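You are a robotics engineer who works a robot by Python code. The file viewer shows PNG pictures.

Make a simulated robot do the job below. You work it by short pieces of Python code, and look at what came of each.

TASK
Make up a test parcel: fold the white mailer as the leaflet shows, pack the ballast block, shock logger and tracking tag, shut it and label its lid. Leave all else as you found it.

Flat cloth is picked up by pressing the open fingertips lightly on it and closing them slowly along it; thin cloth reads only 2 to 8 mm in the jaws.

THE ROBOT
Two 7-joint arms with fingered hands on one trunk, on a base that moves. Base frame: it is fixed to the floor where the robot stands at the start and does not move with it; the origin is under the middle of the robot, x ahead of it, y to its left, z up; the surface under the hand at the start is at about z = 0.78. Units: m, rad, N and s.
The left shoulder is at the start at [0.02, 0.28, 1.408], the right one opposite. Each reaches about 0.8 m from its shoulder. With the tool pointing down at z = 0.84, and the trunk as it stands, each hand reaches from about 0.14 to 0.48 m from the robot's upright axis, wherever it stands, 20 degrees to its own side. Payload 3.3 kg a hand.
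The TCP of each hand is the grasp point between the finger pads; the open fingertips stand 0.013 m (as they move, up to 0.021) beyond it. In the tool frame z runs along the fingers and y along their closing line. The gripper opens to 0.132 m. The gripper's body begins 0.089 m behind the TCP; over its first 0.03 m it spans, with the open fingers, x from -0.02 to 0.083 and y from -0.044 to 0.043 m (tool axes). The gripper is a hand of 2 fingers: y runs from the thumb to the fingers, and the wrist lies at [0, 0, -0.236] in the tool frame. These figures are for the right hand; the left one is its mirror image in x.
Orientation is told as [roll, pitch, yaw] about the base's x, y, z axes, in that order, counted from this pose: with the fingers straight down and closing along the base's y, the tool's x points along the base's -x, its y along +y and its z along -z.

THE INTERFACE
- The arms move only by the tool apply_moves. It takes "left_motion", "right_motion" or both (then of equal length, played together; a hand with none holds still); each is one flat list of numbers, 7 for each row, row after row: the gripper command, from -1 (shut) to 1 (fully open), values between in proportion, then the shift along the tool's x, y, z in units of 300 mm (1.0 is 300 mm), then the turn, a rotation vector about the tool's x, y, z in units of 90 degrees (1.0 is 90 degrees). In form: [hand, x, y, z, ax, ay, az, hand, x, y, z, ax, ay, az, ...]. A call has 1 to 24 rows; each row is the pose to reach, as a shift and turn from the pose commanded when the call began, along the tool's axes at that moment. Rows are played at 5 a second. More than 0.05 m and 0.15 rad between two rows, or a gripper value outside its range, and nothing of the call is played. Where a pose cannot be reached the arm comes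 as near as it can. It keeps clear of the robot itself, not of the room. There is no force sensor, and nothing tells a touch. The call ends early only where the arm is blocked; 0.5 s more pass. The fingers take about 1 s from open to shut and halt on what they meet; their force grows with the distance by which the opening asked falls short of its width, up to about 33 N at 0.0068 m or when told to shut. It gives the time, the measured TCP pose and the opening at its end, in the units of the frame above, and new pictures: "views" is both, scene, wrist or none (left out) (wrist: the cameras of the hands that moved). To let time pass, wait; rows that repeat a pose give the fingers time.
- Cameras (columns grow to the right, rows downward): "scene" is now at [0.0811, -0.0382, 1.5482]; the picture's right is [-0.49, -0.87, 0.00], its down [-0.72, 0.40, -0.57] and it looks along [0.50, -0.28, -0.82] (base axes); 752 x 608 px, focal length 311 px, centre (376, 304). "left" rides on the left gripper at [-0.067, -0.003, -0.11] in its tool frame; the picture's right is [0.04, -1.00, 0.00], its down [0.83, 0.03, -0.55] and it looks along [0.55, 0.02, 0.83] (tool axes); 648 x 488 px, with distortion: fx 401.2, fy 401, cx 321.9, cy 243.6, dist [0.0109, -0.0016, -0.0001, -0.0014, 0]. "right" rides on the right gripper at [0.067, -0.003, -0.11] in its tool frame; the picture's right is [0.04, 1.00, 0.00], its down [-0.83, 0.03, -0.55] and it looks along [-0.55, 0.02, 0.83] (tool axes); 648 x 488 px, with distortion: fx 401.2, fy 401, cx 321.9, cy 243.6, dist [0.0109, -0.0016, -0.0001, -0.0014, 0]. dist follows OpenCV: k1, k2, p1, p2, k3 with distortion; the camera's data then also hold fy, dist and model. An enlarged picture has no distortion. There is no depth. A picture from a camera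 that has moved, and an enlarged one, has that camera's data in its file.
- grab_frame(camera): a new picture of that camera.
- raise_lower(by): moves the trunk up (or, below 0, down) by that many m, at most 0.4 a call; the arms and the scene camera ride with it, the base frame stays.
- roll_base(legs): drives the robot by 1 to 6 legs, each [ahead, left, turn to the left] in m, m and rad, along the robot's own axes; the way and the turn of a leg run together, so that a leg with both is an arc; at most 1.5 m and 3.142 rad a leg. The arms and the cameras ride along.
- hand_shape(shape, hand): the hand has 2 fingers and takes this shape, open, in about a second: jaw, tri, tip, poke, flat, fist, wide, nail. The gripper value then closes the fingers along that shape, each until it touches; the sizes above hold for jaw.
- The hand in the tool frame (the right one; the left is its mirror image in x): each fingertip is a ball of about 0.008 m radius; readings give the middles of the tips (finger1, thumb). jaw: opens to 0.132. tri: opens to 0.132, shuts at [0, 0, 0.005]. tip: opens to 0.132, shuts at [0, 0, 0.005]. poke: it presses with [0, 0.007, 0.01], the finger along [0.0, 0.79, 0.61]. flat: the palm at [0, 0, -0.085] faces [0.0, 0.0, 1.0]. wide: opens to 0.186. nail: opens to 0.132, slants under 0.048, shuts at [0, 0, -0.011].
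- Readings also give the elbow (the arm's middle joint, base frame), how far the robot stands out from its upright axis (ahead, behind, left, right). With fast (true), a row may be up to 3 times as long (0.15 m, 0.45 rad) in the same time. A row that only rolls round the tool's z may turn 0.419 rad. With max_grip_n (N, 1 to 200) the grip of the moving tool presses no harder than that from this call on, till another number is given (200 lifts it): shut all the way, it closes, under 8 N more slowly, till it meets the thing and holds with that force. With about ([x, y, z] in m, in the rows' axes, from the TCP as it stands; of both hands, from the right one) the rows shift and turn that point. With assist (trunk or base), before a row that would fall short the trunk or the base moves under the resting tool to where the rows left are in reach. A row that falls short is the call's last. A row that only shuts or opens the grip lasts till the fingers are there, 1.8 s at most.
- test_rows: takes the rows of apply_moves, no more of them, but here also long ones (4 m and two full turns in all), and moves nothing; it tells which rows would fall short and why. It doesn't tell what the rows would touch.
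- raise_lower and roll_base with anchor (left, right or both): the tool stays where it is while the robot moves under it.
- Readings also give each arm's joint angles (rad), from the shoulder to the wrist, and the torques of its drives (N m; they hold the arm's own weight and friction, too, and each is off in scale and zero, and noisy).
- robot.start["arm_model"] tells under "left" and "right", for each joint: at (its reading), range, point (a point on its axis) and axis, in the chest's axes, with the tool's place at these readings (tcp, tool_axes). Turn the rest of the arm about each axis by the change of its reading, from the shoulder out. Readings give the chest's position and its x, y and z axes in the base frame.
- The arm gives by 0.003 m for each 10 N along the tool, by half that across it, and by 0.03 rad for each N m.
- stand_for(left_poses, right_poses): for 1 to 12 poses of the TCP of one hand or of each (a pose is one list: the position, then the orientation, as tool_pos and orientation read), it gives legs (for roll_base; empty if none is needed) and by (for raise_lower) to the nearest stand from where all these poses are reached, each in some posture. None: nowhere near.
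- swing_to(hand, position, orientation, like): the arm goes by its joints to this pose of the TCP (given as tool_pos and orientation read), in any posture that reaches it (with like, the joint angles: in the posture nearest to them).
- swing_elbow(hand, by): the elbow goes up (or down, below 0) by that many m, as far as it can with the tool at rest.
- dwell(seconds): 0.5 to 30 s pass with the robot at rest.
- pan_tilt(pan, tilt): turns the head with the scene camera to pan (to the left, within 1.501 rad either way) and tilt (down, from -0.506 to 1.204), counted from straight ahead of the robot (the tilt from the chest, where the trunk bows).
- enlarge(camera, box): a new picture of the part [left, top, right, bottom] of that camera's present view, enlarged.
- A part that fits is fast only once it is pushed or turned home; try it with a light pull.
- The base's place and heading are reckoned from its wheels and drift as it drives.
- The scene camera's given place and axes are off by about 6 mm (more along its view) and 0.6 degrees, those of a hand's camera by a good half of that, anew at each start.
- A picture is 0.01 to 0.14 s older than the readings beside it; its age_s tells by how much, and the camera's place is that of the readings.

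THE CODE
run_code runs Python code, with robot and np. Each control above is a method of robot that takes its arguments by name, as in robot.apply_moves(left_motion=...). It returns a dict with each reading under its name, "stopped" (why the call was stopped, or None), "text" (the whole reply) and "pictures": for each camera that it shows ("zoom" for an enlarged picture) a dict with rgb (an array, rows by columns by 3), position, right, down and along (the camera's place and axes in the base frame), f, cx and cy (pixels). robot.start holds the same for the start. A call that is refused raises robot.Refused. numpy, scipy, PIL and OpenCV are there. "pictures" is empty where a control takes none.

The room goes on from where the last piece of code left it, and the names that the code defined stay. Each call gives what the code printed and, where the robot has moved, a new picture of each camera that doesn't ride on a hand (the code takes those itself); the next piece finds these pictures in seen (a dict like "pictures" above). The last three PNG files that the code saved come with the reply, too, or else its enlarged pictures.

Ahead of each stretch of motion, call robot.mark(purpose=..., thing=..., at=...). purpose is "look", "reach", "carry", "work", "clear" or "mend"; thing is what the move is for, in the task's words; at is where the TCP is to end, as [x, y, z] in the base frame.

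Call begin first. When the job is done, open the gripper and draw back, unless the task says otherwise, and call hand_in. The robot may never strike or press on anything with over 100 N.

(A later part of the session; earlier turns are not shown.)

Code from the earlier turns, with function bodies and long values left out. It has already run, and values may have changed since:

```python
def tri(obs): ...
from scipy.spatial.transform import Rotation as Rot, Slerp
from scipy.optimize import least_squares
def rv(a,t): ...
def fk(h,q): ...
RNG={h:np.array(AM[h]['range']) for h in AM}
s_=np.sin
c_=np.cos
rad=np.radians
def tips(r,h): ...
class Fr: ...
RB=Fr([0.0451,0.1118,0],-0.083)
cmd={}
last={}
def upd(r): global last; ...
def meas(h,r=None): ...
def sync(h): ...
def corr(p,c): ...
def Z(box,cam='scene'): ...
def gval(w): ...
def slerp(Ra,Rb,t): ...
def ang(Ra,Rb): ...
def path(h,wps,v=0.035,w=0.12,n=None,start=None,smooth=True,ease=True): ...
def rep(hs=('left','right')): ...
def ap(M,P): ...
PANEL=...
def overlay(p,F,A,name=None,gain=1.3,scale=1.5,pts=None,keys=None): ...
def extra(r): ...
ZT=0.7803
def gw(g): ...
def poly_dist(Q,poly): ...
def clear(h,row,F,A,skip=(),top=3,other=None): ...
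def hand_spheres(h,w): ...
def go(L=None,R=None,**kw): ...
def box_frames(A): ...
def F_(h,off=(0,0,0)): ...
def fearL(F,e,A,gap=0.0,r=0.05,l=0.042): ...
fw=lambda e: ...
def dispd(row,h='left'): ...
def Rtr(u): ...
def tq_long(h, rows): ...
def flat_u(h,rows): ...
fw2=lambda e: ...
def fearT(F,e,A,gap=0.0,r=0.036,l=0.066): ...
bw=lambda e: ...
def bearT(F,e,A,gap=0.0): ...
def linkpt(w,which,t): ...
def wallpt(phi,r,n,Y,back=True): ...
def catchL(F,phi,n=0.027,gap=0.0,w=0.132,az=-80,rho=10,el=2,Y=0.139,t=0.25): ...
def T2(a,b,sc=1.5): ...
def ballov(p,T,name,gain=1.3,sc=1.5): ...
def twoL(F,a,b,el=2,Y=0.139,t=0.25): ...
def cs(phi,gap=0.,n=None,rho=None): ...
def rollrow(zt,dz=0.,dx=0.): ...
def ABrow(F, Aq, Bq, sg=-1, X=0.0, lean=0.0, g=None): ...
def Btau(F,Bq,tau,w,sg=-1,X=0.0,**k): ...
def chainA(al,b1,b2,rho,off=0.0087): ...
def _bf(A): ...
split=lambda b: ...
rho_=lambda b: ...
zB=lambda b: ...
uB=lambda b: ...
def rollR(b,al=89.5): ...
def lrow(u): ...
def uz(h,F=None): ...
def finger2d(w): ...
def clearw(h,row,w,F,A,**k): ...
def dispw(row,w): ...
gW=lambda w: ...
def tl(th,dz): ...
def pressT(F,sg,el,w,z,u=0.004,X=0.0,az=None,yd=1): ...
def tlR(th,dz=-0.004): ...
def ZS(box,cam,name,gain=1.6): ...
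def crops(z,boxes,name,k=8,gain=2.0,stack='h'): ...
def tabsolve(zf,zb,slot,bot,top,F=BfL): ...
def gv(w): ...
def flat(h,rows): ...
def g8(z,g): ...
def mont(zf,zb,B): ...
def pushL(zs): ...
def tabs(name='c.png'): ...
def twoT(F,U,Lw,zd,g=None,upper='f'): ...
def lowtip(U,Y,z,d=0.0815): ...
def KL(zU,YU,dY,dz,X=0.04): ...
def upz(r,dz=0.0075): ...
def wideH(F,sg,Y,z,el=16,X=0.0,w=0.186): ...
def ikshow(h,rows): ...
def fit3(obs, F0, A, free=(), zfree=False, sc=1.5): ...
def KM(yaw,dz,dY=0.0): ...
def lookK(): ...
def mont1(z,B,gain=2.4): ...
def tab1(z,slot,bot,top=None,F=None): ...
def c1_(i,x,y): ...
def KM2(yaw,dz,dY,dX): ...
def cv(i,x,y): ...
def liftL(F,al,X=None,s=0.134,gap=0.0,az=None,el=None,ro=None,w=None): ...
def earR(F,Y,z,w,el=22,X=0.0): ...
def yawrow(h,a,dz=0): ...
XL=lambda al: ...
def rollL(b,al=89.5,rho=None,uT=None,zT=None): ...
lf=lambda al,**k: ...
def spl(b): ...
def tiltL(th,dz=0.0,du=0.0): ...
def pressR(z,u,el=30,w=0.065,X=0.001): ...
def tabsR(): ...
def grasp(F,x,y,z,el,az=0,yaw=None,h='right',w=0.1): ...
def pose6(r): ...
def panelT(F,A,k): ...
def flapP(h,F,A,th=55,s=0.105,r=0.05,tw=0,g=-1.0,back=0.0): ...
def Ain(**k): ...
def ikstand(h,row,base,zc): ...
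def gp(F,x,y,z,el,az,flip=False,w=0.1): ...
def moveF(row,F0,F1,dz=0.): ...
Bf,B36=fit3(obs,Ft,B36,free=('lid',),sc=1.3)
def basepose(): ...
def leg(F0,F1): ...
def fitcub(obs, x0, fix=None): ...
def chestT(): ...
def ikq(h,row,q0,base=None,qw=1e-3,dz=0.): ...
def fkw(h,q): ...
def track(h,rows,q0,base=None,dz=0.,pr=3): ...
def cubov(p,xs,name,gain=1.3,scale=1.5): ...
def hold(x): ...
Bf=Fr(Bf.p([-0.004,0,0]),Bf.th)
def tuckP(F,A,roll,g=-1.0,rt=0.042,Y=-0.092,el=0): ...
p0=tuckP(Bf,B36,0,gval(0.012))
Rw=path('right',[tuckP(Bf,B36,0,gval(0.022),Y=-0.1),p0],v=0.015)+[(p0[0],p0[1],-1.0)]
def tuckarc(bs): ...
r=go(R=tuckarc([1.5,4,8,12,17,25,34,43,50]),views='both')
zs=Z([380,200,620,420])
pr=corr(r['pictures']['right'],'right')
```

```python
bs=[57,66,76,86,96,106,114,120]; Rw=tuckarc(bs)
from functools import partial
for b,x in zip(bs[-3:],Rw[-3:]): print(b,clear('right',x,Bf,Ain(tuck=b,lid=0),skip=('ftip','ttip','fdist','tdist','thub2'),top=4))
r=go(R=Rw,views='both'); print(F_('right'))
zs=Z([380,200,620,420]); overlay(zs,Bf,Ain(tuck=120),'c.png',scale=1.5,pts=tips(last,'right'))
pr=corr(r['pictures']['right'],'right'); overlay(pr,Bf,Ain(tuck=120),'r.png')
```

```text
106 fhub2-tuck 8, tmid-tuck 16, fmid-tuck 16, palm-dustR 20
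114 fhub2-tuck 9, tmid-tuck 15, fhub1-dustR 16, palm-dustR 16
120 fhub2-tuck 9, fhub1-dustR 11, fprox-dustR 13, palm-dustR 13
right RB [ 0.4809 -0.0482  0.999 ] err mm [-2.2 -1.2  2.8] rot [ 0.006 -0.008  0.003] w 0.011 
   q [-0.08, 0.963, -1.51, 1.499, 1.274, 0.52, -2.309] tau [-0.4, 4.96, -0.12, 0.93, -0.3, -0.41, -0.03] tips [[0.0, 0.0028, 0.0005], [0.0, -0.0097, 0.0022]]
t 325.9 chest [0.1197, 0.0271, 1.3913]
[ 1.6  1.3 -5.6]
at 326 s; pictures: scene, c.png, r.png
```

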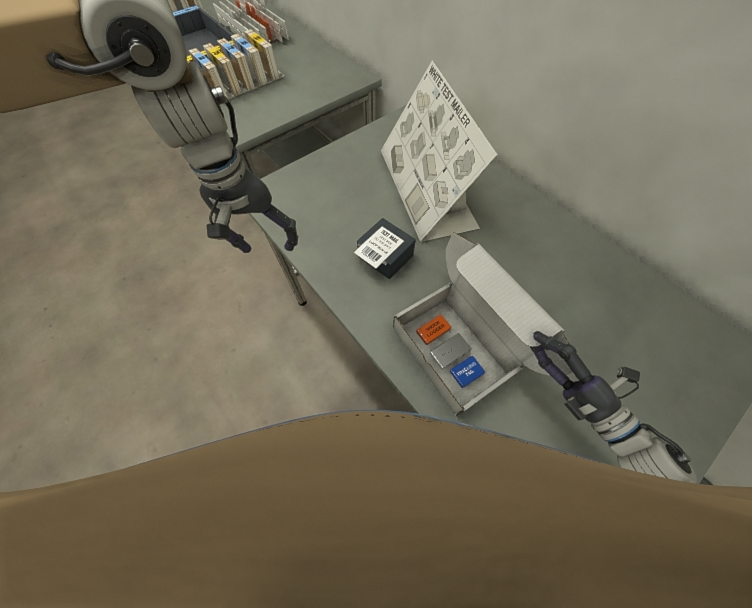

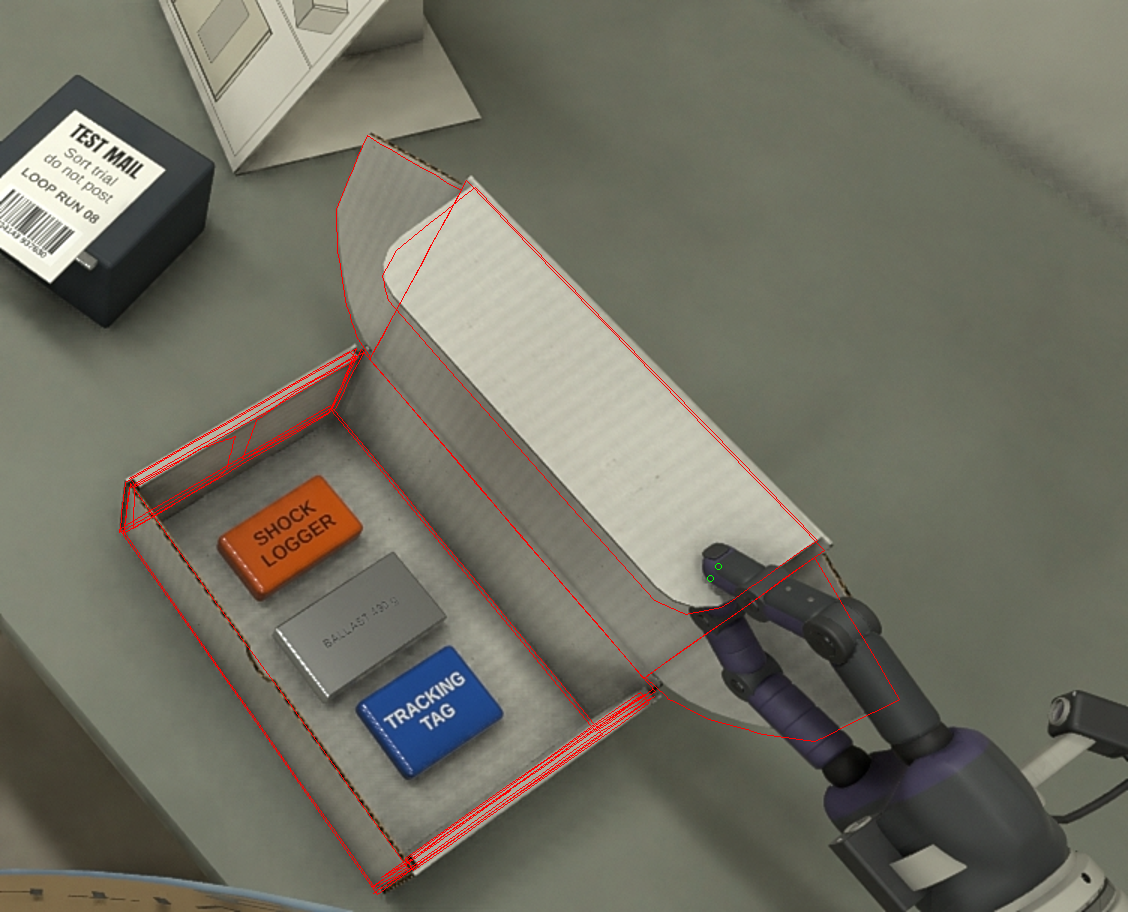

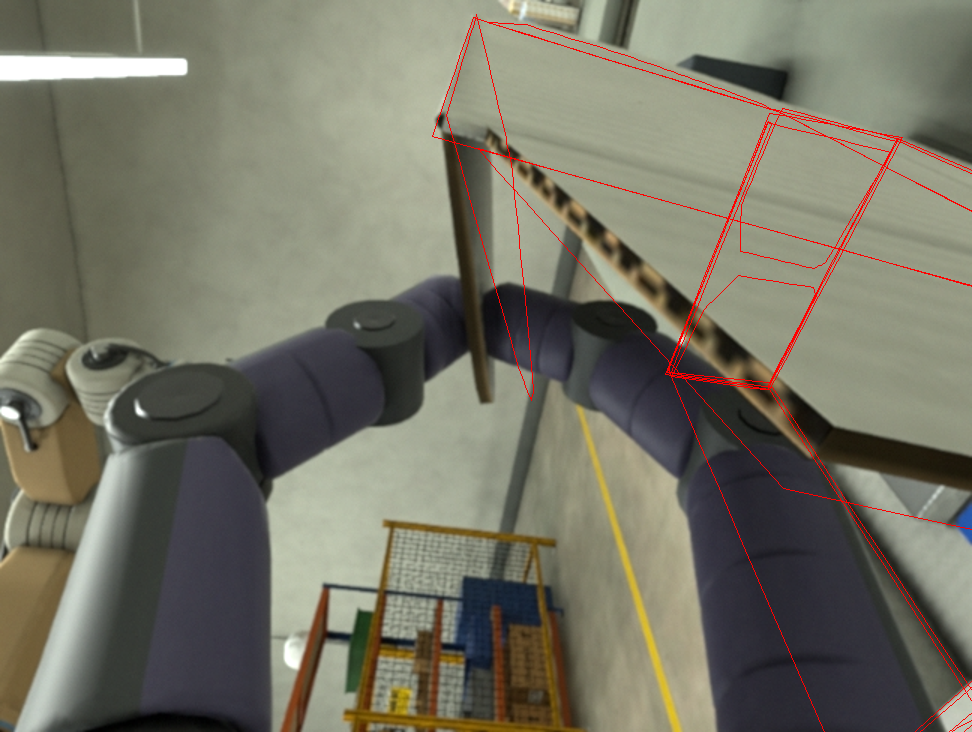

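```python
Rw=[tuckP(Bf,Ain(tuck=b),ro,g,Y=Y) for b,ro,g,Y in((112,96,gval(0.004),-0.092),(100,86,gval(0.018),-0.092),(87,72,gval(0.032),-0.093),(74,57,gval(0.04),-0.097),(64,44,gval(0.042),-0.108),(58,33,gval(0.044),-0.128))]
preR=flapP('right',Bf,B36,55,g=gval(0.05),back=0.075)
Rw+=path('right',[(Bf.p([0.09,-0.175,0.255]),slerp(Rw[-1][1],preR[1],0.45),gval(0.048)),preR],start=Rw[-1],ease=False)
print([clear('right',x,Bf,Ain(tuck=56),top=1) for x in Rw[3:]])
robot.mark(purpose='reach',thing='dust flaps of the white mailer',at=[float(v) for v in flapP('right',Bf,B36,55)[0]])
r=go(R=Rw,views='both')
zs=Z([380,200,620,420]); overlay(zs,Bf,Ain(tuck=56),'c.png',scale=1.5,pts=tips(last,'right'))
pr=corr(r['pictures']['right'],'right'); overlay(pr,Bf,Ain(tuck=56),'r.png')
```

```text
['ttip-tuck 5', 'ttip-tuck 13', 'ttip-tuck 22', 'ftip-tuck 29', 'ftip-tuck 35', 'ftip-tuck 43', 'ttip-dustR 45', 'ttip-dustR 45', 'ttip-dustR 45', 'ttip-dustR 45', 'ttip-dustR 45', 'ttip-dustR 45', 'ftip-dustR 47']
right RB [ 0.507  -0.1664  1.0243] err mm [-1.7 -1.6 -0.6] rot [-0.     0.     0.002] w 0.0486 
   q [-0.265, 1.941, -1.201, 2.347, 0.436, -0.063, -0.487] tau [1.56, 6.89, 0.5, 2.65, 0.49, 0.13, -0.07] tips [[0.0001, 0.0322, 0.0049], [0.0, -0.0328, 0.0046]]
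t 330.7 chest [0.1222, 0.0273, 1.3908]
at 331 s; pictures: scene, c.png, r.png
```

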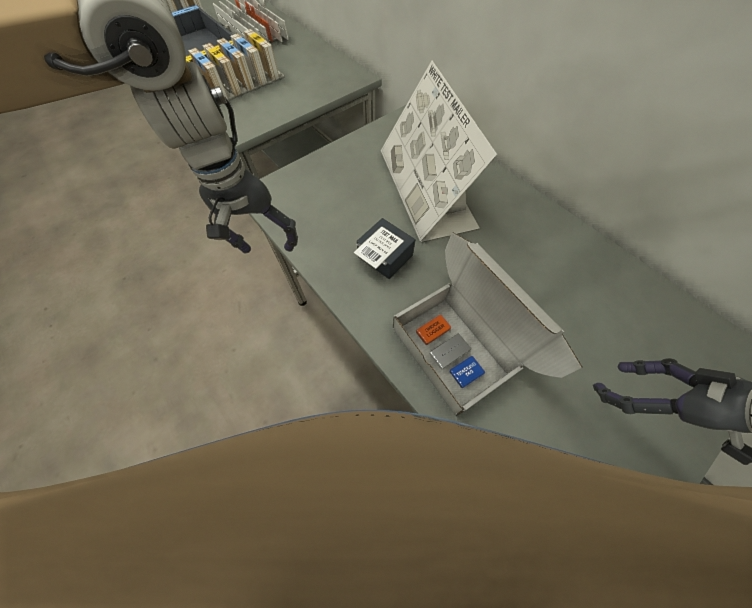

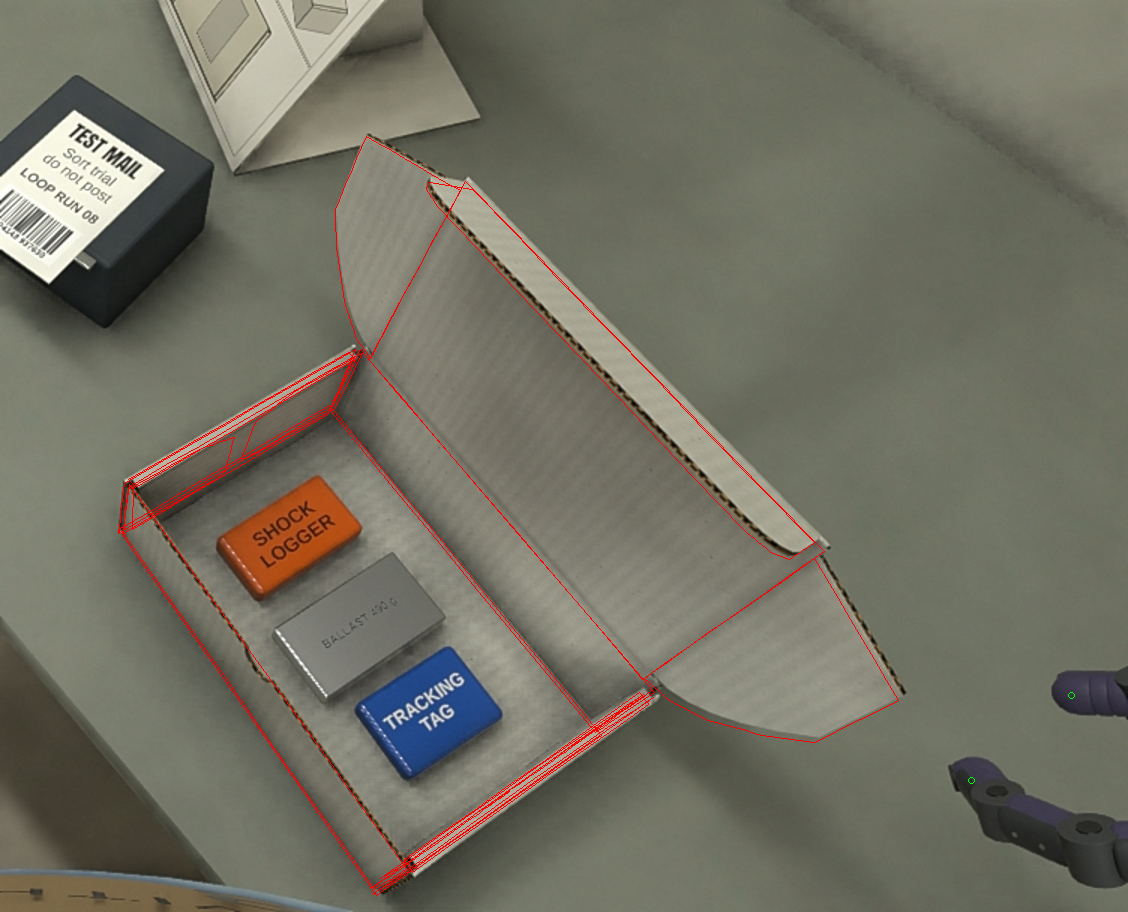

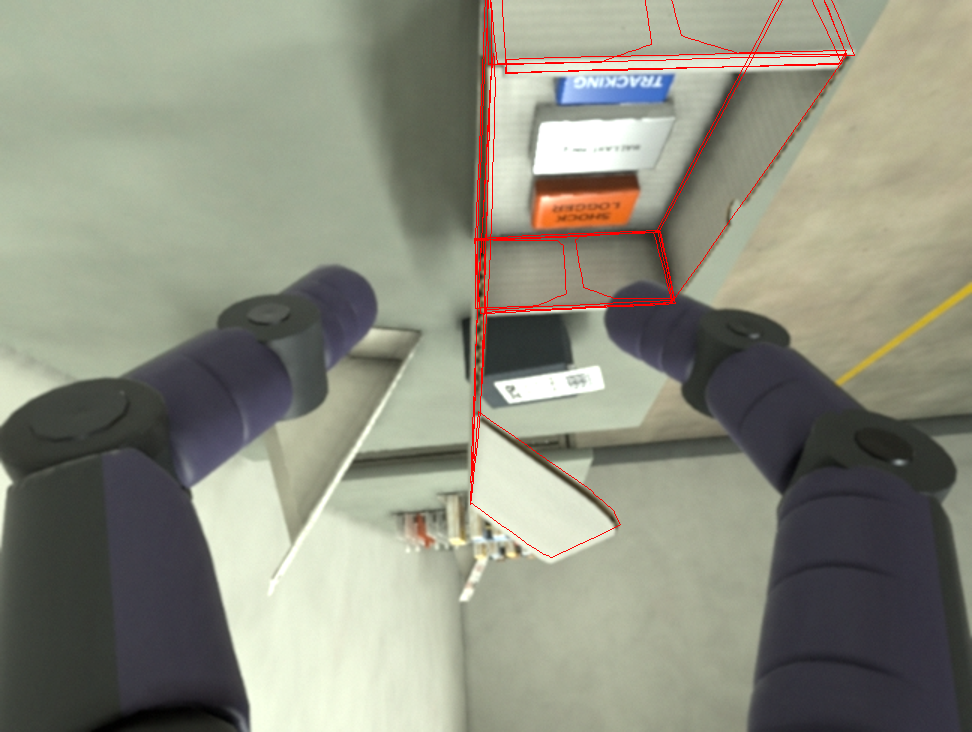

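```python
B36['tuck']=56.0
def flaprow(h,F,al,lid,th,s=0.1,r=0.048,tw=None,g=-1.0):
    if tw is None: tw=np.interp(al,[0,3,15,55,103],[0,8,16,0,-18])
    A=Ain(dustR=al,dustL=al,lid=lid); return flapP(h,F,A,th,s=s,r=r,tw=tw,g=g),A
sk=('ftip','ttip','fdist','tdist')
seq=[(0,-2,55),(15,-2,55),(35,-2,55),(55,-2,55),(75,-2,55),(90,-2,55),(103,-2,55),(103,15,57),(103,30,60),(103,42,63),(103,50,66)]
for al,ld,th in seq:
    xr,A=flaprow('right',Bf,al,ld,th); xl_,_=flaprow('left',Bf,al,ld,th)
    C,rr,nm=hand_spheres('right',0); W=xr[0]+C@xr[1].T; M=box_frames(A)
    ds={k:(poly_dist(ap(np.linalg.inv(M[k]),Bf.inv(W)),PANEL[k])-rr) for k in('tuck','lid','spR','front')}
    print(al,ld,{k:'%s %.0f'%(nm[v.argmin()],v.min()*1000) for k,v in ds.items()},'wrist',Bf.inv(xr[0]-0.236*xr[1][:,2]).round(3),'cam',Bf.inv(W[nm.index('cam')]).round(3))
zc=last['chest position'][2]
for d in(0.42,0.45):
  for z in(1.25,1.33):
    S2=Fr(np.r_[Bf.p([-d,0,0])[:2],0],Bf.th); rows=[flaprow('right',Bf,*s)[0] for s in seq]
    q0,e=ikq('right',rows[0],[1.2,0.8,-1.7,1.0,0.3,-0.5,0.3],S2,dz=z-zc); print(d,z); track('right',rows,q0,S2,z-zc,pr=5)
```

```text
0 -2 {'tuck': 'fhub2 68', 'lid': 'ttip 39', 'spR': 'ftip 97', 'front': 'fhub2 192'} wrist [ 0.118 -0.301  0.367] cam [ 0.107 -0.292  0.234]
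15 -2 {'tuck': 'fhub1 60', 'lid': 'ftip 37', 'spR': 'ftip 96', 'front': 'fhub2 179'} wrist [ 0.035 -0.28   0.376] cam [ 0.028 -0.273  0.242]
35 -2 {'tuck': 'fhub1 56', 'lid': 'ftip 38', 'spR': 'ftip 95', 'front': 'fhub2 167'} wrist [-0.003 -0.255  0.38 ] cam [-0.009 -0.251  0.246]
55 -2 {'tuck': 'fprox 52', 'lid': 'ftip 39', 'spR': 'ftip 94', 'front': 'fhub2 160'} wrist [-0.034 -0.222  0.383] cam [-0.038 -0.219  0.249]
75 -2 {'tuck': 'palm 46', 'lid': 'ttip 38', 'spR': 'ftip 93', 'front': 'fhub2 157'} wrist [-0.055 -0.18   0.385] cam [-0.059 -0.179  0.251]
90 -2 {'tuck': 'palm 39', 'lid': 'ttip 37', 'spR': 'ttip 93', 'front': 'fhub2 158'} wrist [-0.064 -0.146  0.386] cam [-0.068 -0.147  0.252]
103 -2 {'tuck': 'palm 33', 'lid': 'ttip 37', 'spR': 'ttip 93', 'front': 'ftip 160'} wrist [-0.066 -0.116  0.386] cam [-0.07  -0.118  0.252]
103 15 {'tuck': 'palm 30', 'lid': 'ttip 37', 'spR': 'ttip 79', 'front': 'cam 117'} wrist [-0.145 -0.116  0.334] cam [-0.115 -0.118  0.203]
103 30 {'tuck': 'palm 25', 'lid': 'ttip 37', 'spR': 'ttip 59', 'front': 'cam 83'} wrist [-0.198 -0.115  0.275] cam [-0.141 -0.118  0.154]
103 42 {'tuck': 'palm 20', 'lid': 'ttip 37', 'spR': 'ttip 40', 'front': 'fhub1 59'} wrist [-0.23  -0.114  0.223] cam [-0.154 -0.118  0.112]
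103 50 {'tuck': 'palm 15', 'lid': 'ttip 37', 'spR': 'ttip 26', 'front': 'fhub1 39'} wrist [-0.244 -0.113  0.19 ] cam [-0.159 -0.117  0.086]
0.42 1.25
   0 [ 1.68  0.28 -2.3   0.81 -0.56  1.04 -0.51] e 0.0000
   5 [ 1.83  0.28 -2.    1.84 -1.01 -0.34  1.3 ] e 0.0000
   10 [ 1.57 -0.4  -2.57  1.88 -1.47 -1.04  2.59] e 0.0530
max err 0.0530 min margin 0.00 j2 max step 0.73
0.42 1.33
   0 [ 1.45  0.19 -2.34  0.54 -0.42  1.09 -0.52] e 0.0000
   5 [ 1.58  0.29 -2.    1.71 -0.92 -0.51  1.13] e 0.0000
   10 [ 1.   -0.03 -2.28  1.52 -1.04 -1.76  1.67] e 0.0000
max err 0.0001 min margin 0.22 j3 max step 0.82
0.45 1.25
   0 [ 1.56  0.13 -2.47  0.38 -0.27  1.32 -0.3 ] e 0.0000
   5 [ 1.87  0.24 -2.1   1.7  -0.89 -0.24  1.23] e 0.0000
   10 [ 1.5  -0.34 -2.57  1.76 -1.47 -1.15  2.5 ] e 0.0369
max err 0.0369 min margin 0.00 j2 max step 0.92
0.45 1.33
   0 [ 1.33  0.09 -2.52  0.2  -0.    1.27 -0.15] e 0.0099
   5 [ 1.41 -0.34 -1.65  0.03 -1.22 -0.05  0.17] e 0.0732
   10 [ 1.12 -0.07 -2.42  1.5  -0.77 -1.62  1.54] e 0.0000
max err 0.0741 min margin 0.00 j2 max step 1.68
at 331 s; pictures: none, as the robot has not moved
```

```python
def strad(F,A,r=0.042,a=0.03,Y=0.0,gapA=0.0,gapB=0.0,lean=0.0):
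    ot,Qt=panelT(F,A,'tuck'); ol,Ql=panelT(F,A,'lid')
    Bp=ot+Qt@[0.314+r,Y,-0.003-0.008-gapB]; Ap=ol+Ql@[0.314-a,Y,-0.003-0.008-gapA]
    y=Bp-Ap; d=np.linalg.norm(y); y/=d; x=-F.R[:,1]; R=np.stack([x,y,np.cross(x,y)],1); R=R@rv([0,1,0],rad(-lean))
    return ((Ap+Bp)/2-R@[0,0,0.005],R,gval(d-0.016))
cl=[strad(Bf,Ain(lid=l,tuck=b,dustL=89,dustR=89),lean=15) for l,b in((39,56),(45,80),(55,105),(65,114),(74,114))]
print([(Bf.inv(x[0]).round(3),(Bf.R.T@x[1][:,2]).round(2),round(gw(x[2]),3)) for x in cl])
for th0 in(45,58):
 seq=[(0,-2,th0),(15,-2,th0),(35,-2,(th0+60)/2),(55,-2,58),(75,-2,60),(90,-2,60),(103,-2,60),(103,10,62),(103,20,64),(103,30,66),(103,39,68)]
 for d in(0.40,0.43):
  for z in(1.27,1.33,1.39):
    S2=Fr(np.r_[Bf.p([-d,0,0])[:2],0],Bf.th); rows=[flaprow('right',Bf,*s)[0] for s in seq]
    q0,e=ikq('right',rows[0],[0.8,0.6,-1.3,1.0,0.8,-0.2,-0.3],S2,dz=z-zc); print(th0,d,z,q0.round(2),end=' '); qe=track('right',rows,q0,S2,z-zc,pr=0)
    if th0==45: q0,e=ikq('right',cl[0],[0.8,0.6,-1.3,1.5,0,-0.8,-0.3],S2,dz=z-zc); print('      close',end=' '); track('right',cl,q0,S2,z-zc,pr=0)
```

```text
[(array([-0.011, -0.001,  0.201]), array([-0.37,  0.26, -0.89]), 0.057), (array([-0.024, -0.001,  0.181]), array([-0.04,  0.26, -0.97]), 0.052), (array([-0.037, -0.001,  0.153]), array([ 0.37,  0.26, -0.89]), 0.044), (array([-0.046, -0.001,  0.128]), array([ 0.6 ,  0.26, -0.76]), 0.04), (array([-0.054, -0.001,  0.107]), array([ 0.71,  0.26, -0.65]), 0.04)]
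45 0.4 1.27 [ 1.61  0.45 -2.26  0.97 -0.3   0.99 -0.42] max err 0.0224 min margin 0.00 j2 max step 0.81
      close max err 0.0002 min margin 0.01 j2 max step 0.76
45 0.4 1.33 [ 1.43  0.37 -2.28  0.76 -0.2   1.03 -0.43] max err 0.0154 min margin 0.00 j5 max step 0.86
      close max err 0.0001 min margin 0.13 j2 max step 0.79
45 0.4 1.39 [ 1.15  0.17 -2.31  0.22  0.    1.24 -0.34] max err 0.0019 min margin 0.18 j4 max step 1.13
      close max err 0.0001 min margin 0.02 j3 max step 0.85
45 0.43 1.27 [ 1.52  0.31 -2.32  0.64 -0.17  1.18 -0.32] max err 0.0068 min margin 0.00 j2 max step 0.90
      close max err 0.0001 min margin 0.03 j3 max step 0.80
45 0.43 1.33 [ 1.27  0.17 -2.34  0.22  0.    1.32 -0.26] max err 0.0032 min margin 0.18 j4 max step 1.15
      close max err 0.0038 min margin 0.00 j3 max step 0.84
45 0.43 1.39 [ 1.17  0.16 -2.32  0.2  -0.    1.19 -0.32] max err 0.0634 min margin 0.00 j4 max step 1.65
      close max err 0.0136 min margin 0.00 j3 max step 0.84
58 0.4 1.27 [ 1.7   0.33 -2.27  0.97 -0.59  0.9  -0.51] max err 0.0224 min margin 0.00 j2 max step 0.64
58 0.4 1.33 [ 1.54  0.27 -2.29  0.82 -0.52  0.9  -0.55] max err 0.0154 min margin 0.00 j5 max step 0.69
58 0.4 1.39 [ 1.35  0.16 -2.36  0.52 -0.39  1.   -0.53] max err 0.0001 min margin 0.22 j3 max step 0.81
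58 0.43 1.27 [ 1.63  0.19 -2.39  0.65 -0.49  1.11 -0.47] max err 0.0068 min margin 0.00 j2 max step 0.76
58 0.43 1.33 [ 1.43  0.12 -2.47  0.41 -0.29  1.17 -0.38] max err 0.0001 min margin 0.11 j3 max step 0.89
58 0.43 1.39 [ 1.24  0.07 -2.56  0.21 -0.    1.17 -0.19] max err 0.0634 min margin 0.00 j4 max step 1.53
at 331 s; pictures: none, as the robot has not moved
```

```python
def swmap(h,rows,base,z,sws=range(0,150,15),seed=None):
    S=basepose(); C,Rc=chestT(); C=base.p(S.inv(C)); Rc=base.R@S.R.T@Rc; C[2]=z; lo,hi=RNG[h][:,0],RNG[h][:,1]; sg=1 if h=='left' else -1
    print('     '+' '.join('%7d'%s for s in sws))
    qprev=np.array(seed if seed is not None else [1.6,0.3,-2.3,1.0,-0.5,0.9,-0.5])
    for i,row in enumerate(rows):
        P=Rc.T@(row[0]-C); R=Rc.T@row[1]; out=[]; q=qprev.copy()
        for k,sw in enumerate(sws):
            def f(q):
                p,Rq,pts,_=fk(h,q); u=pts[5]-pts[1]; u/=np.linalg.norm(u); a=np.array([0,0,1.])-u*u[2]; a/=np.linalg.norm(a); b=np.cross(a,u)*sg
                e=pts[3]-pts[1]; an=np.arctan2(e@b,e@a)
                return np.r_[p-P,0.2*Rot.from_matrix(Rq@R.T).as_rotvec(),0.05*((an-rad(sw)+np.pi)%(2*np.pi)-np.pi)]
            s=least_squares(f,q,max_nfev=40); q=s.x; m=np.minimum(q-lo,hi-q)
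            if k==2: qprev=q.copy()
            out.append('%5.2f/%d'%(m.min(),m.argmin()+1) if np.linalg.norm(s.fun[:6])<0.002 else '   --  ')
        print('%3d  '%i+' '.join(out))
seq=[(0,-2,55),(15,-2,55),(35,-2,57),(55,-2,58),(75,-2,60),(103,-2,60),(103,20,64),(103,39,68)]
rows=[flaprow('right',Bf,*s)[0] for s in seq]
for d,z in((0.41,1.30),(0.41,1.37)):
    print(d,z); S2=Fr(np.r_[Bf.p([-d,0,0])[:2],0],Bf.th); swmap('right',rows+cl,S2,z)
```

```text
0.41 1.3
           0      15      30      45      60      75      90     105     120     135
  0     --      --   -0.30/3 -0.44/3 -0.43/3 -0.40/3 -0.36/3 -0.31/3 -0.26/3 -0.20/3
  1  -0.77/3 -0.48/3 -0.19/3  0.14/3  0.52/3  0.60/5  0.36/5  0.15/5 -0.02/5 -0.17/5
  2  -0.68/3 -0.42/3 -0.15/3  0.16/3  0.50/3  0.59/5  0.36/5  0.15/5 -0.03/5 -0.21/5
  3  -0.57/3 -0.33/3 -0.08/3  0.20/3  0.52/3  0.51/5  0.29/5  0.09/5 -0.11/5 -0.30/5
  4  -0.45/3 -0.21/3  0.03/3  0.30/3  0.55/5  0.33/5  0.12/5 -0.07/5 -0.27/5 -0.47/5
  5  -0.29/3 -0.06/3  0.17/3  0.41/3  0.30/5  0.10/5 -0.09/5 -0.27/5 -0.46/5 -0.70/5
  6  -0.17/3 -0.00/3  0.18/3  0.23/5  0.05/5 -0.14/5 -0.33/5 -0.57/5 -1.00/5 -1.75/5
  7  -0.32/2 -0.14/2 -0.31/5 -0.54/5 -0.87/5 -1.42/5 -2.01/5 -2.54/5 -2.85/5 -3.07/5
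  8     --      --      --      --      --      --      --      --      --      --  
  9     --      --      --      --      --      --      --      --      --      --  
 10  -1.70/5 -1.81/5 -1.92/5 -2.04/5 -2.15/5 -2.27/5 -2.39/5 -2.52/5 -2.67/5 -2.86/5
 11  -1.92/5 -2.00/5 -2.08/5 -2.16/5 -2.23/5 -2.29/5 -2.33/5 -2.33/5 -2.23/5 -1.76/5
 12  -2.12/5 -2.19/5 -2.25/5 -2.29/5 -2.30/5 -2.23/5 -1.97/5 -1.33/5 -1.11/5 -1.05/5
0.41 1.37
           0      15      30      45      60      75      90     105     120     135
  0   0.25/3  0.24/3  0.16/3 -0.10/3 -0.14/3 -0.14/3 -0.13/3 -0.12/3 -0.11/3 -0.10/3
  1  -0.86/4 -0.92/4 -0.96/4 -0.96/4 -0.91/4 -0.85/4 -0.89/7 -1.08/7 -1.25/7 -1.39/7
  2  -1.12/4 -1.15/4 -1.16/4 -1.15/4 -1.12/4 -1.09/4 -1.05/4 -1.01/4 -0.98/4 -1.02/7
  3  -1.27/4 -1.28/4 -1.28/4 -1.27/4 -1.25/4 -1.22/4 -1.19/4 -1.16/4 -1.14/4 -1.13/4
  4  -1.31/4 -1.31/4 -1.30/4 -1.28/4 -1.25/4 -1.23/4 -1.20/4 -1.18/4 -1.17/4 -1.17/4
  5  -1.25/4 -1.23/4 -1.20/4 -1.17/4 -1.14/4 -1.12/4 -1.10/4 -1.09/4 -1.10/4 -1.13/4
  6  -1.42/4 -1.41/4 -1.40/4 -1.39/4 -1.39/4 -1.40/4 -1.42/4 -1.44/4 -1.44/4 -1.43/4
  7  -1.22/4 -1.22/4 -1.23/4 -1.26/4 -1.31/4 -1.33/4 -1.29/4 -1.25/4 -1.22/4 -1.22/4
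  8  -0.26/7 -0.27/4 -0.28/4 -0.14/4 -0.04/4  0.04/4  0.06/2  0.06/2  0.05/2  0.04/2
  9  -0.96/4 -0.99/4 -0.97/4 -0.89/4 -0.80/4 -0.82/7 -0.98/7 -1.11/7 -1.23/7 -1.34/7
 10  -1.34/4 -1.33/4 -1.32/4 -1.30/4 -1.29/4 -1.27/4 -1.26/4 -1.25/4 -1.25/4 -1.47/7
 11  -1.33/4 -1.32/4 -1.32/4 -1.32/4 -1.32/4 -1.33/4 -1.34/4 -1.34/4 -1.63/7 -1.98/7
 12  -1.20/4 -1.20/4 -1.21/4 -1.22/4 -1.24/4 -1.25/4 -1.25/4 -1.53/7 -1.85/7 -2.14/7
at 331 s; pictures: none, as the robot has not moved
```

```python
def swmap(h,rows,base,z,sws=range(15,150,15)):
    S=basepose(); C,Rc=chestT(); C=base.p(S.inv(C)); Rc=base.R@S.R.T@Rc; C[2]=z; lo,hi=RNG[h][:,0],RNG[h][:,1]; sg=1 if h=='left' else -1
    lb,ub=lo-0.35,hi+0.35; lb[3]=0.05; lb[6]=-6; ub[6]=6
    print('     '+' '.join('%7d'%s for s in sws))
    for i,row in enumerate(rows):
        P=Rc.T@(row[0]-C); R=Rc.T@row[1]; out=[]; q=np.array([0.3,0.3,-0.5,1.5,0.5,-0.8,0.]); j7=None
        for k,sw in list(enumerate(sws))[::-1]:
            def f(q):
                p,Rq,pts,_=fk(h,q); u=pts[5]-pts[1]; u/=np.linalg.norm(u); a=np.array([0,0,1.])-u*u[2]; a/=np.linalg.norm(a); b=np.cross(a,u)*sg
                e=pts[3]-pts[1]; e=e-u*(e@u); e/=np.linalg.norm(e)+1e-9
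                return np.r_[p-P,0.2*Rot.from_matrix(Rq@R.T).as_rotvec(),0.03*(e-a*c_(rad(sw))-b*s_(rad(sw)))]
            best=None
            for q0 in(q,[0.9,0.8,-1.5,1.4,0,0,0],[1.6,0.3,-2.1,1.2,-0.5,0.5,0.5]):
                s=least_squares(f,np.clip(q0,lb+1e-3,ub-1e-3),bounds=(lb,ub),max_nfev=30)
                if best is None or s.cost<best.cost: best=s
                if best.cost<1e-7: break
            s=best; m=np.minimum(s.x-lo,hi-s.x)[:6]
            if s.cost<1e-5: q=s.x
            out.append('%5.2f/%d'%(m.min(),m.argmin()+1) if s.cost<1e-5 else '   --  ')
        print('%3d  '%i+' '.join(out[::-1]))
import time; t0=time.time()
for d,z in((0.41,1.30),):
    print(d,z); S2=Fr(np.r_[Bf.p([-d,0,0])[:2],0],Bf.th); swmap('right',rows+cl,S2,z)
print(time.time()-t0)
```

```text
0.41 1.3
          15      30      45      60      75      90     105     120     135
  0   0.42/4  0.47/3  0.31/3    --      --    0.04/4  0.11/4  0.16/4  0.22/4
  1  -0.35/3 -0.19/3  0.14/3  0.52/3  0.60/5  0.36/5  0.15/5 -0.02/5 -0.17/5
  2  -0.35/3 -0.15/3  0.16/3  0.50/3  0.59/5  0.36/5  0.15/5 -0.03/5 -0.21/5
  3  -0.33/3 -0.08/3  0.20/3  0.52/3  0.51/5  0.29/5  0.09/5 -0.11/5 -0.30/5
  4  -0.21/3  0.03/3  0.30/3  0.55/5  0.33/5  0.12/5 -0.07/5 -0.27/5 -0.35/5
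  5  -0.06/3  0.17/3  0.41/3  0.30/5  0.10/5 -0.09/5 -0.27/5 -0.35/5 -0.25/5
  6  -0.00/3  0.18/3  0.23/5  0.05/5 -0.14/5 -0.33/5 -0.35/5  0.20/5  0.45/6
  7     --      --   -0.35/3 -0.24/3  0.12/3  0.37/6 -0.07/5 -0.35/5 -0.28/5
  8   0.09/2  0.04/3    --      --      --      --      --      --      --  
  9  -0.14/3  0.14/3  0.36/2  0.41/5  0.16/5 -0.04/5 -0.21/5 -0.35/5    --  
 10  -0.03/3  0.16/3  0.30/2  0.41/2  0.30/5  0.11/5 -0.07/5 -0.25/5 -0.35/5
 11  -0.17/2  0.00/2  0.16/2  0.29/2  0.29/5  0.22/5  0.22/5  0.39/5  0.58/4
 12  -0.29/2 -0.12/2  0.04/2  0.19/2  0.33/2  0.50/2  0.45/3  0.36/5  0.27/5
11.650276899337769
at 331 s; pictures: none, as the robot has not moved
```

```python
def clr2(h,row,F,A,keys=('tuck','lid','spR','spL','front')):
    C,rr,nm=hand_spheres(h,max(gw(row[2]),0)); W=row[0]+C@row[1].T; M=box_frames(A)
    ds={k:(poly_dist(ap(np.linalg.inv(M[k]),F.inv(W)),PANEL[k])-rr) for k in keys}
    return {k:'%s %.0f'%(nm[v.argmin()],v.min()*1000) for k,v in ds.items() if v.min()<0.06}
for s__ in(0.075,0.085):
  for th in(68,74,80):
    x,A=flaprow('right',Bf,103,39,th,s=s__,r=0.046,tw=-25); print(s__,th,clr2('right',x,Bf,A))
seq=[(0,-2,55,0),(15,-2,57,16),(35,-2,60,8),(55,-2,62,0),(75,-2,64,-10),(103,-2,66,-25),(103,12,70,-25),(103,25,74,-25),(103,38,77,-25)]
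rows=[flaprow('right',Bf,a,l,t,s=0.08,r=0.046,tw=w)[0] for a,l,t,w in seq]
for d,z in((0.43,1.27),(0.42,1.33)):
    print(d,z); S2=Fr(np.r_[Bf.p([-d,0,0])[:2],0],Bf.th); swmap('right',rows,S2,z,sws=range(30,120,15))
```

```text
0.075 68 {'tuck': 'box 6', 'lid': 'ttip 34', 'spR': 'ttip 26', 'front': 'cam 52'}
0.075 74 {'tuck': 'box -1', 'lid': 'ttip 34', 'spR': 'ttip 26'}
0.075 80 {'tuck': 'palm -10', 'lid': 'thub2 33', 'spR': 'ttip 26'}
0.085 68 {'tuck': 'palm 12', 'lid': 'ttip 34', 'spR': 'ttip 34'}
0.085 74 {'tuck': 'palm 1', 'lid': 'ttip 34', 'spR': 'ttip 34'}
0.085 80 {'tuck': 'palm -11', 'lid': 'thub2 33', 'spR': 'ttip 34'}
0.43 1.27
          30      45      60      75      90     105
  0   0.21/3 -0.21/3 -0.23/3    --      --      --  
  1  -0.15/3  0.20/3  0.58/3  0.49/5  0.26/5  0.08/5
  2  -0.10/3  0.22/3  0.57/3  0.47/5  0.26/5  0.07/5
  3  -0.03/3  0.27/3  0.59/3  0.39/5  0.18/5 -0.00/5
  4   0.05/3  0.33/3  0.49/5  0.27/5  0.08/5 -0.10/5
  5   0.15/3  0.42/3  0.33/5  0.13/5 -0.05/5 -0.21/5
  6   0.15/3  0.39/3  0.35/5  0.15/5 -0.04/5 -0.22/5
  7   0.15/3  0.36/3  0.28/5  0.10/5 -0.07/5 -0.24/5
  8   0.14/3  0.23/5  0.10/5 -0.00/5 -0.07/5 -0.00/5
0.42 1.33
          30      45      60      75      90     105
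  0   0.14/3 -0.10/3 -0.14/3  0.04/4  0.09/4  0.13/4
  1  -0.16/3  0.19/3  0.56/3  0.60/5  0.38/5  0.21/5
  2  -0.12/3  0.19/3  0.53/3  0.60/5  0.40/5  0.23/5
  3  -0.06/3  0.23/3  0.54/3  0.53/5  0.34/5  0.18/5
  4   0.01/3  0.28/3  0.58/3  0.41/5  0.24/5  0.09/5
  5   0.09/3  0.36/3  0.44/5  0.26/5  0.12/5 -0.01/5
  6   0.07/3  0.30/3  0.48/5  0.33/5  0.19/5  0.08/5
  7   0.06/3  0.26/3  0.47/5  0.38/5  0.32/5  0.32/5
  8   0.02/3  0.21/3  0.39/3  0.57/3  0.67/6  0.66/6
at 331 s; pictures: none, as the robot has not moved
```

```python
S2=Fr(np.r_[Bf.p([-0.41,0,0])[:2],0],Bf.th); lg=leg(basepose(),S2); print(lg,RB.inv(S2.o))
r=upd(robot.roll_base(legs=[lg],anchor='right')); print(r['stopped'],extra(r),Bf.inv(basepose().o),np.degrees(basepose().th-Bf.th),r['chest position'])
print(RB.inv(meas('right')[0]),np.degrees(ang(meas('right')[1],cmd['right'][1])))
sync('left'); sync('right'); rep()
pr=corr(robot.grab_frame(camera='right')['pictures']['right'],'right'); overlay(pr,Bf,B36,'r.png')
pl=corr(robot.grab_frame(camera='left')['pictures']['left'],'left'); overlay(pl,Bf,B36,'l.png')
zs=Z([250,140,510,360]); overlay(zs,Bf,B36,'c.png',scale=1.5,pts=tips(last,'right'))
```

```text
[0.01725015125056265, 0.19938477559904383, -1.014801471297071] [0.0231 0.1055 0.    ]
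None ['cut short: leg 1'] [-0.3625 -0.1484 -0.7839] 45.252290958545 [0.0989, 0.0623, 1.3902]
[ 0.5084 -0.1685  1.024 ] 0.36036624736825223
left RB [0.2691 0.3539 1.0847] err mm [0. 0. 0.] rot [0. 0. 0.] w 0.0594 
   q [1.62, 0.389, -1.646, 1.531, -1.459, 0.068, 1.143] tau [14.26, -0.3, 5.42, 0.21, 0.09, 0.0, 0.02] tips [[0.0002, 0.0384, 0.0051], [0.0003, -0.0376, 0.0038]]
right RB [ 0.5084 -0.1685  1.024 ] err mm [0. 0. 0.] rot [0. 0. 0.] w 0.0486 
   q [-0.271, 1.808, -0.614, 2.136, -0.14, 0.094, -0.367] tau [3.79, 7.77, 2.03, 1.5, 0.67, 0.09, -0.06] tips [[0.0001, 0.0322, 0.0049], [0.0, -0.0328, 0.0046]]
at 333 s; pictures: scene, r.png, l.png, c.png
```

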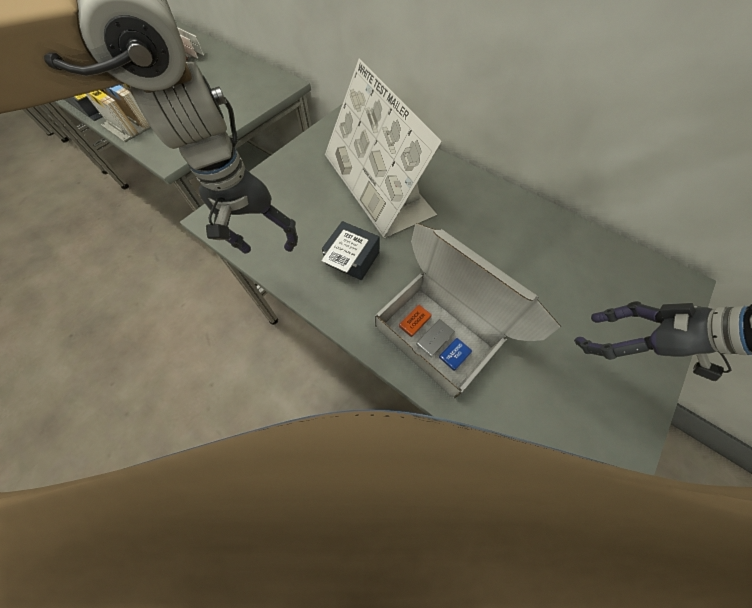

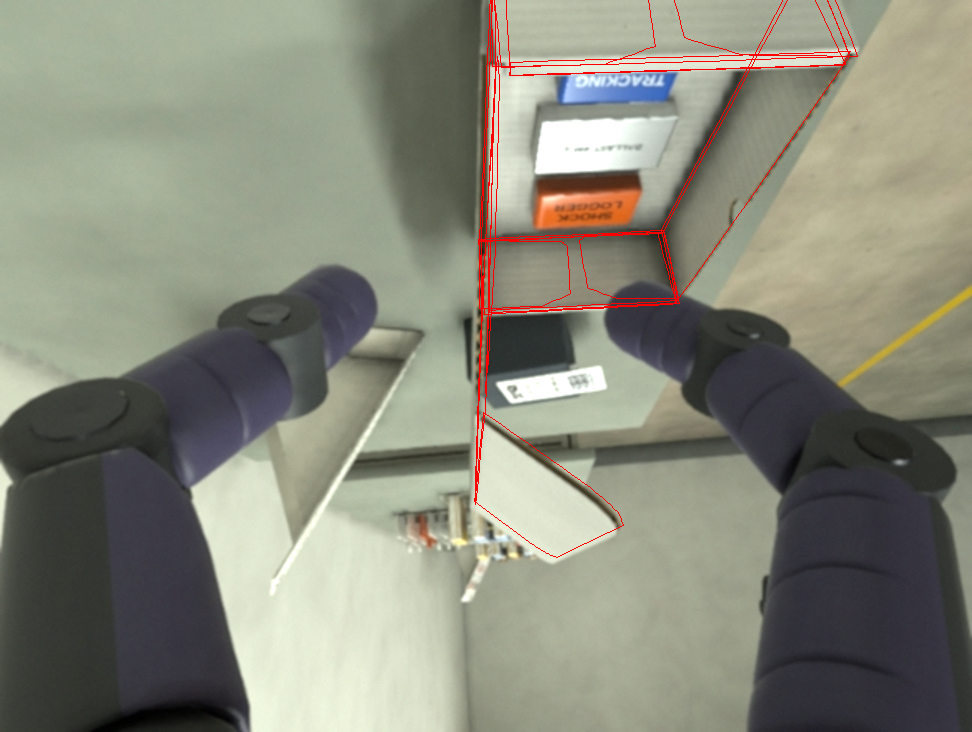

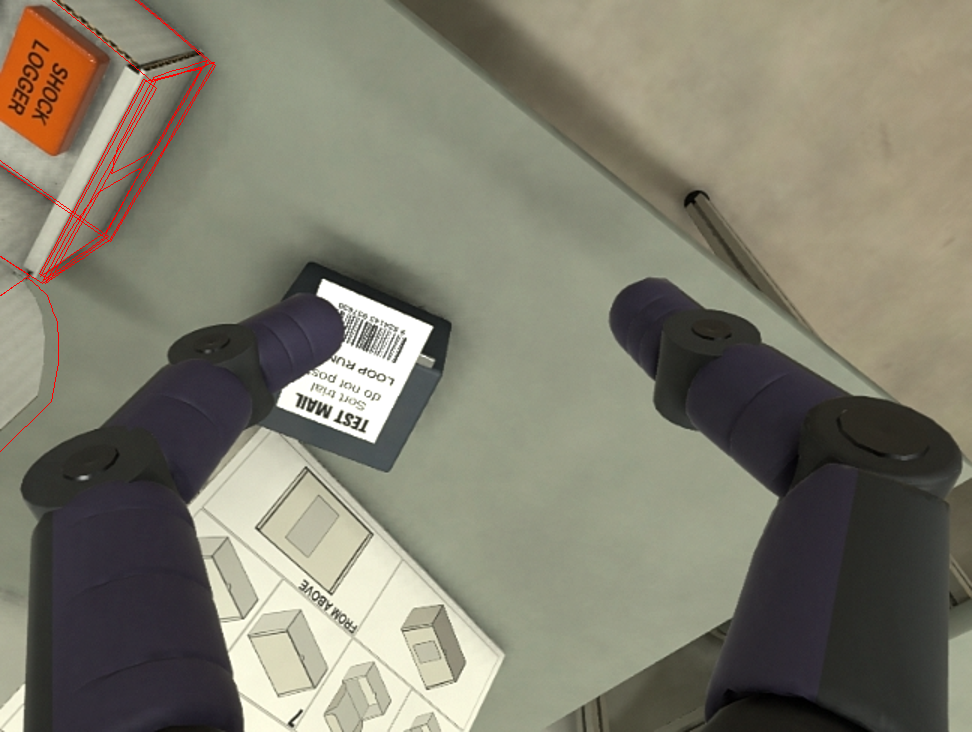

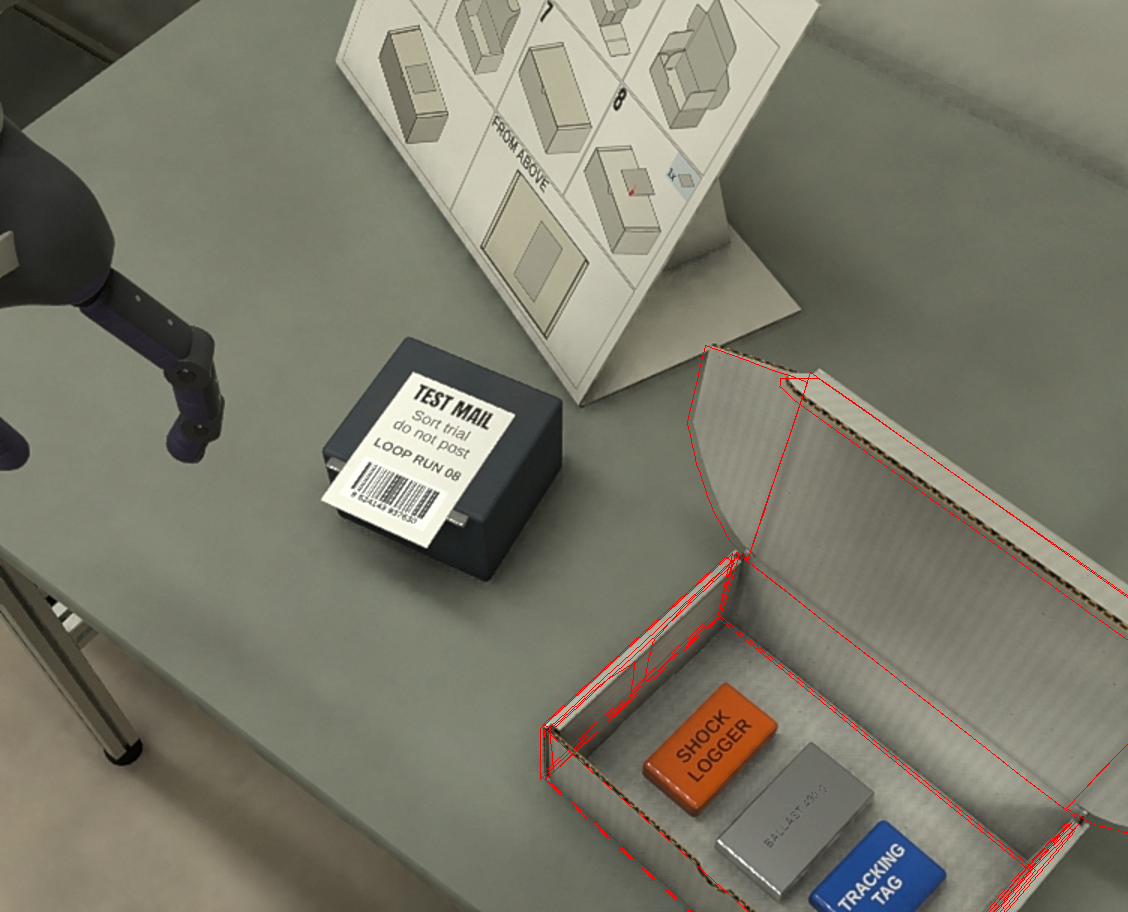

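```python
print(r['text'][:900])
zl1=ZS([310,205,395,290],'scene','a.png',1.1); zl2=ZS([160,160,320,320],'left','b.png',1.0); zl3=ZS([160,300,260,400],'left','c.png',1.0)
```

```text
time: 333.3
left_tool_pos: [0.3426, 0.4422, 1.0847]
left_orientation: [0.06, 0.001, -2.556]
left_width: 0.0594
left_shape: wide
left_fingertips: [[0.0002, 0.0384, 0.0051], [0.0003, -0.0376, 0.0038]]
left_joint angles: [1.62, 0.389, -1.646, 1.531, -1.459, 0.068, 1.143]
left_joint torques: [14.26, -0.3, 5.42, 0.21, 0.09, 0.0, 0.02]
left_elbow: [0.141, 0.5305, 1.4021]
right_tool_pos: [0.5378, -0.0983, 1.024]
right_orientation: [0.119, -0.605, 1.296]
right_width: 0.0486
right_shape: wide
right_fingertips: [[0.0001, 0.0322, 0.0049], [0.0, -0.0328, 0.0046]]
right_joint angles: [-0.271, 1.808, -0.614, 2.136, -0.14, 0.094, -0.367]
right_joint torques: [3.79, 7.77, 2.03, 1.5, 0.67, 0.09, -0.06]
right_elbow: [0.4558, -0.3779, 1.4354]
trunk travel left (down, up): [-0.673, 0.088]
robot x, y, heading: [0.0937, 0.0602, 0.588]
stands out: [0.464, 0.298, 0.425, 0.636]
chest position: [0.0989, 0.0623, 1
at 333 s; pictures: a.png, b.png, c.png
```

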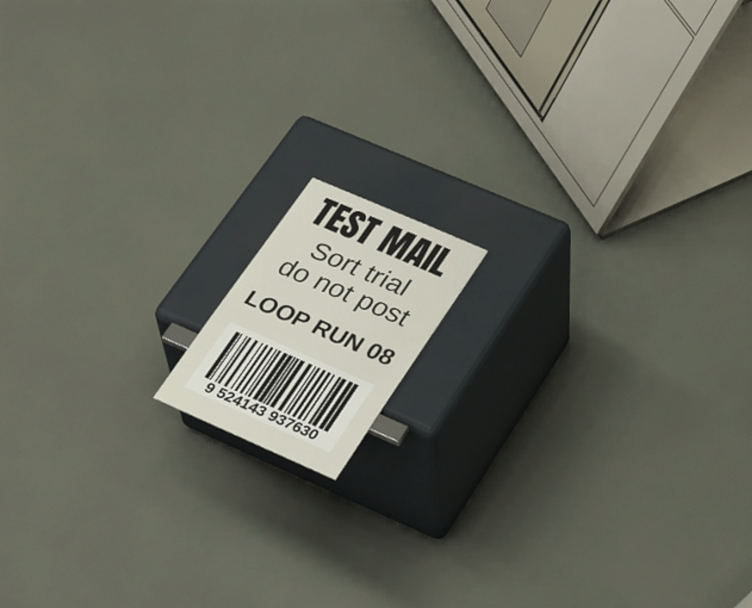

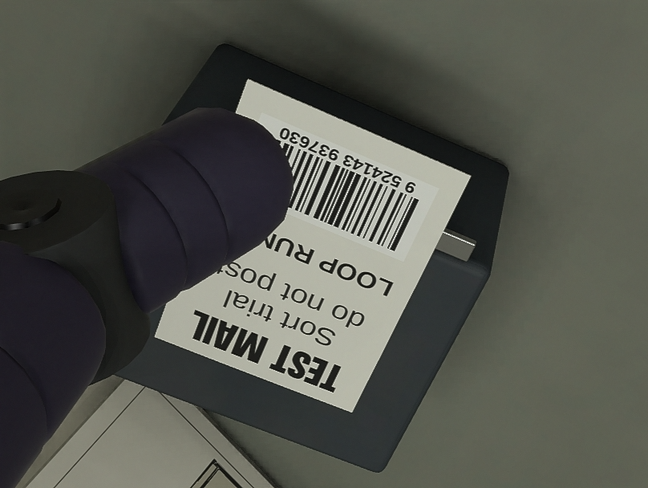

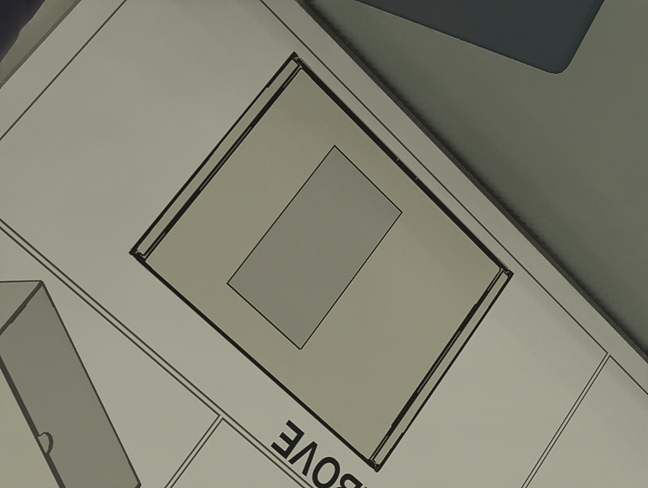

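```python
import cv2
H=cv2.getPerspectiveTransform(np.float32([(294,54),(512,274),(377,470),(131,253)]),np.float32([(-0.085,-0.128),(-0.085,0.128),(0.085,0.128),(0.085,-0.128)]))
q_=cv2.perspectiveTransform(np.float32([[(335,146),(402,212),(301,349),(227,284)]]),H)[0]; print(q_.round(4),q_.mean(0))
LC=[]
for a,b in(((153,399),(471,175)),((336,480),(248,79)),((489,251),(154,338)),((313,178),(352,412))):
    X,res=tri([(zl1,)+a,(zl2,)+b]); LC.append(X); print(RB.inv(X)-[0,0,ZT],np.round(res,4))
LC=np.array(LC); print([np.linalg.norm(LC[i]-LC[(i+1)%4]).round(4) for i in range(4)])
print(r['text'][900:])
```

```text
[[-0.0593 -0.0583]
 [-0.0595  0.018 ]
 [ 0.0584  0.0182]
 [ 0.0592 -0.0585]] [-0.0003 -0.0202]
[0.3982 0.3918 0.0798] [0.0023 0.0023]
[0.4125 0.318  0.079 ] [0.0023 0.0023]
[0.5257 0.3387 0.078 ] [0.0021 0.0021]
[0.5123 0.4136 0.077 ] [0.0025 0.0025]
[np.float64(0.0751), np.float64(0.1151), np.float64(0.0761), np.float64(0.1163)]
.3902]
chest axes: [[0.833, 0.5533, -0.0043], [-0.5533, 0.833, 0.0017], [0.0045, 0.001, 1.0]]
head pan, tilt: [0.002, 1.098]
cut short: leg 1
at 333 s; pictures: none, as the robot has not moved
```

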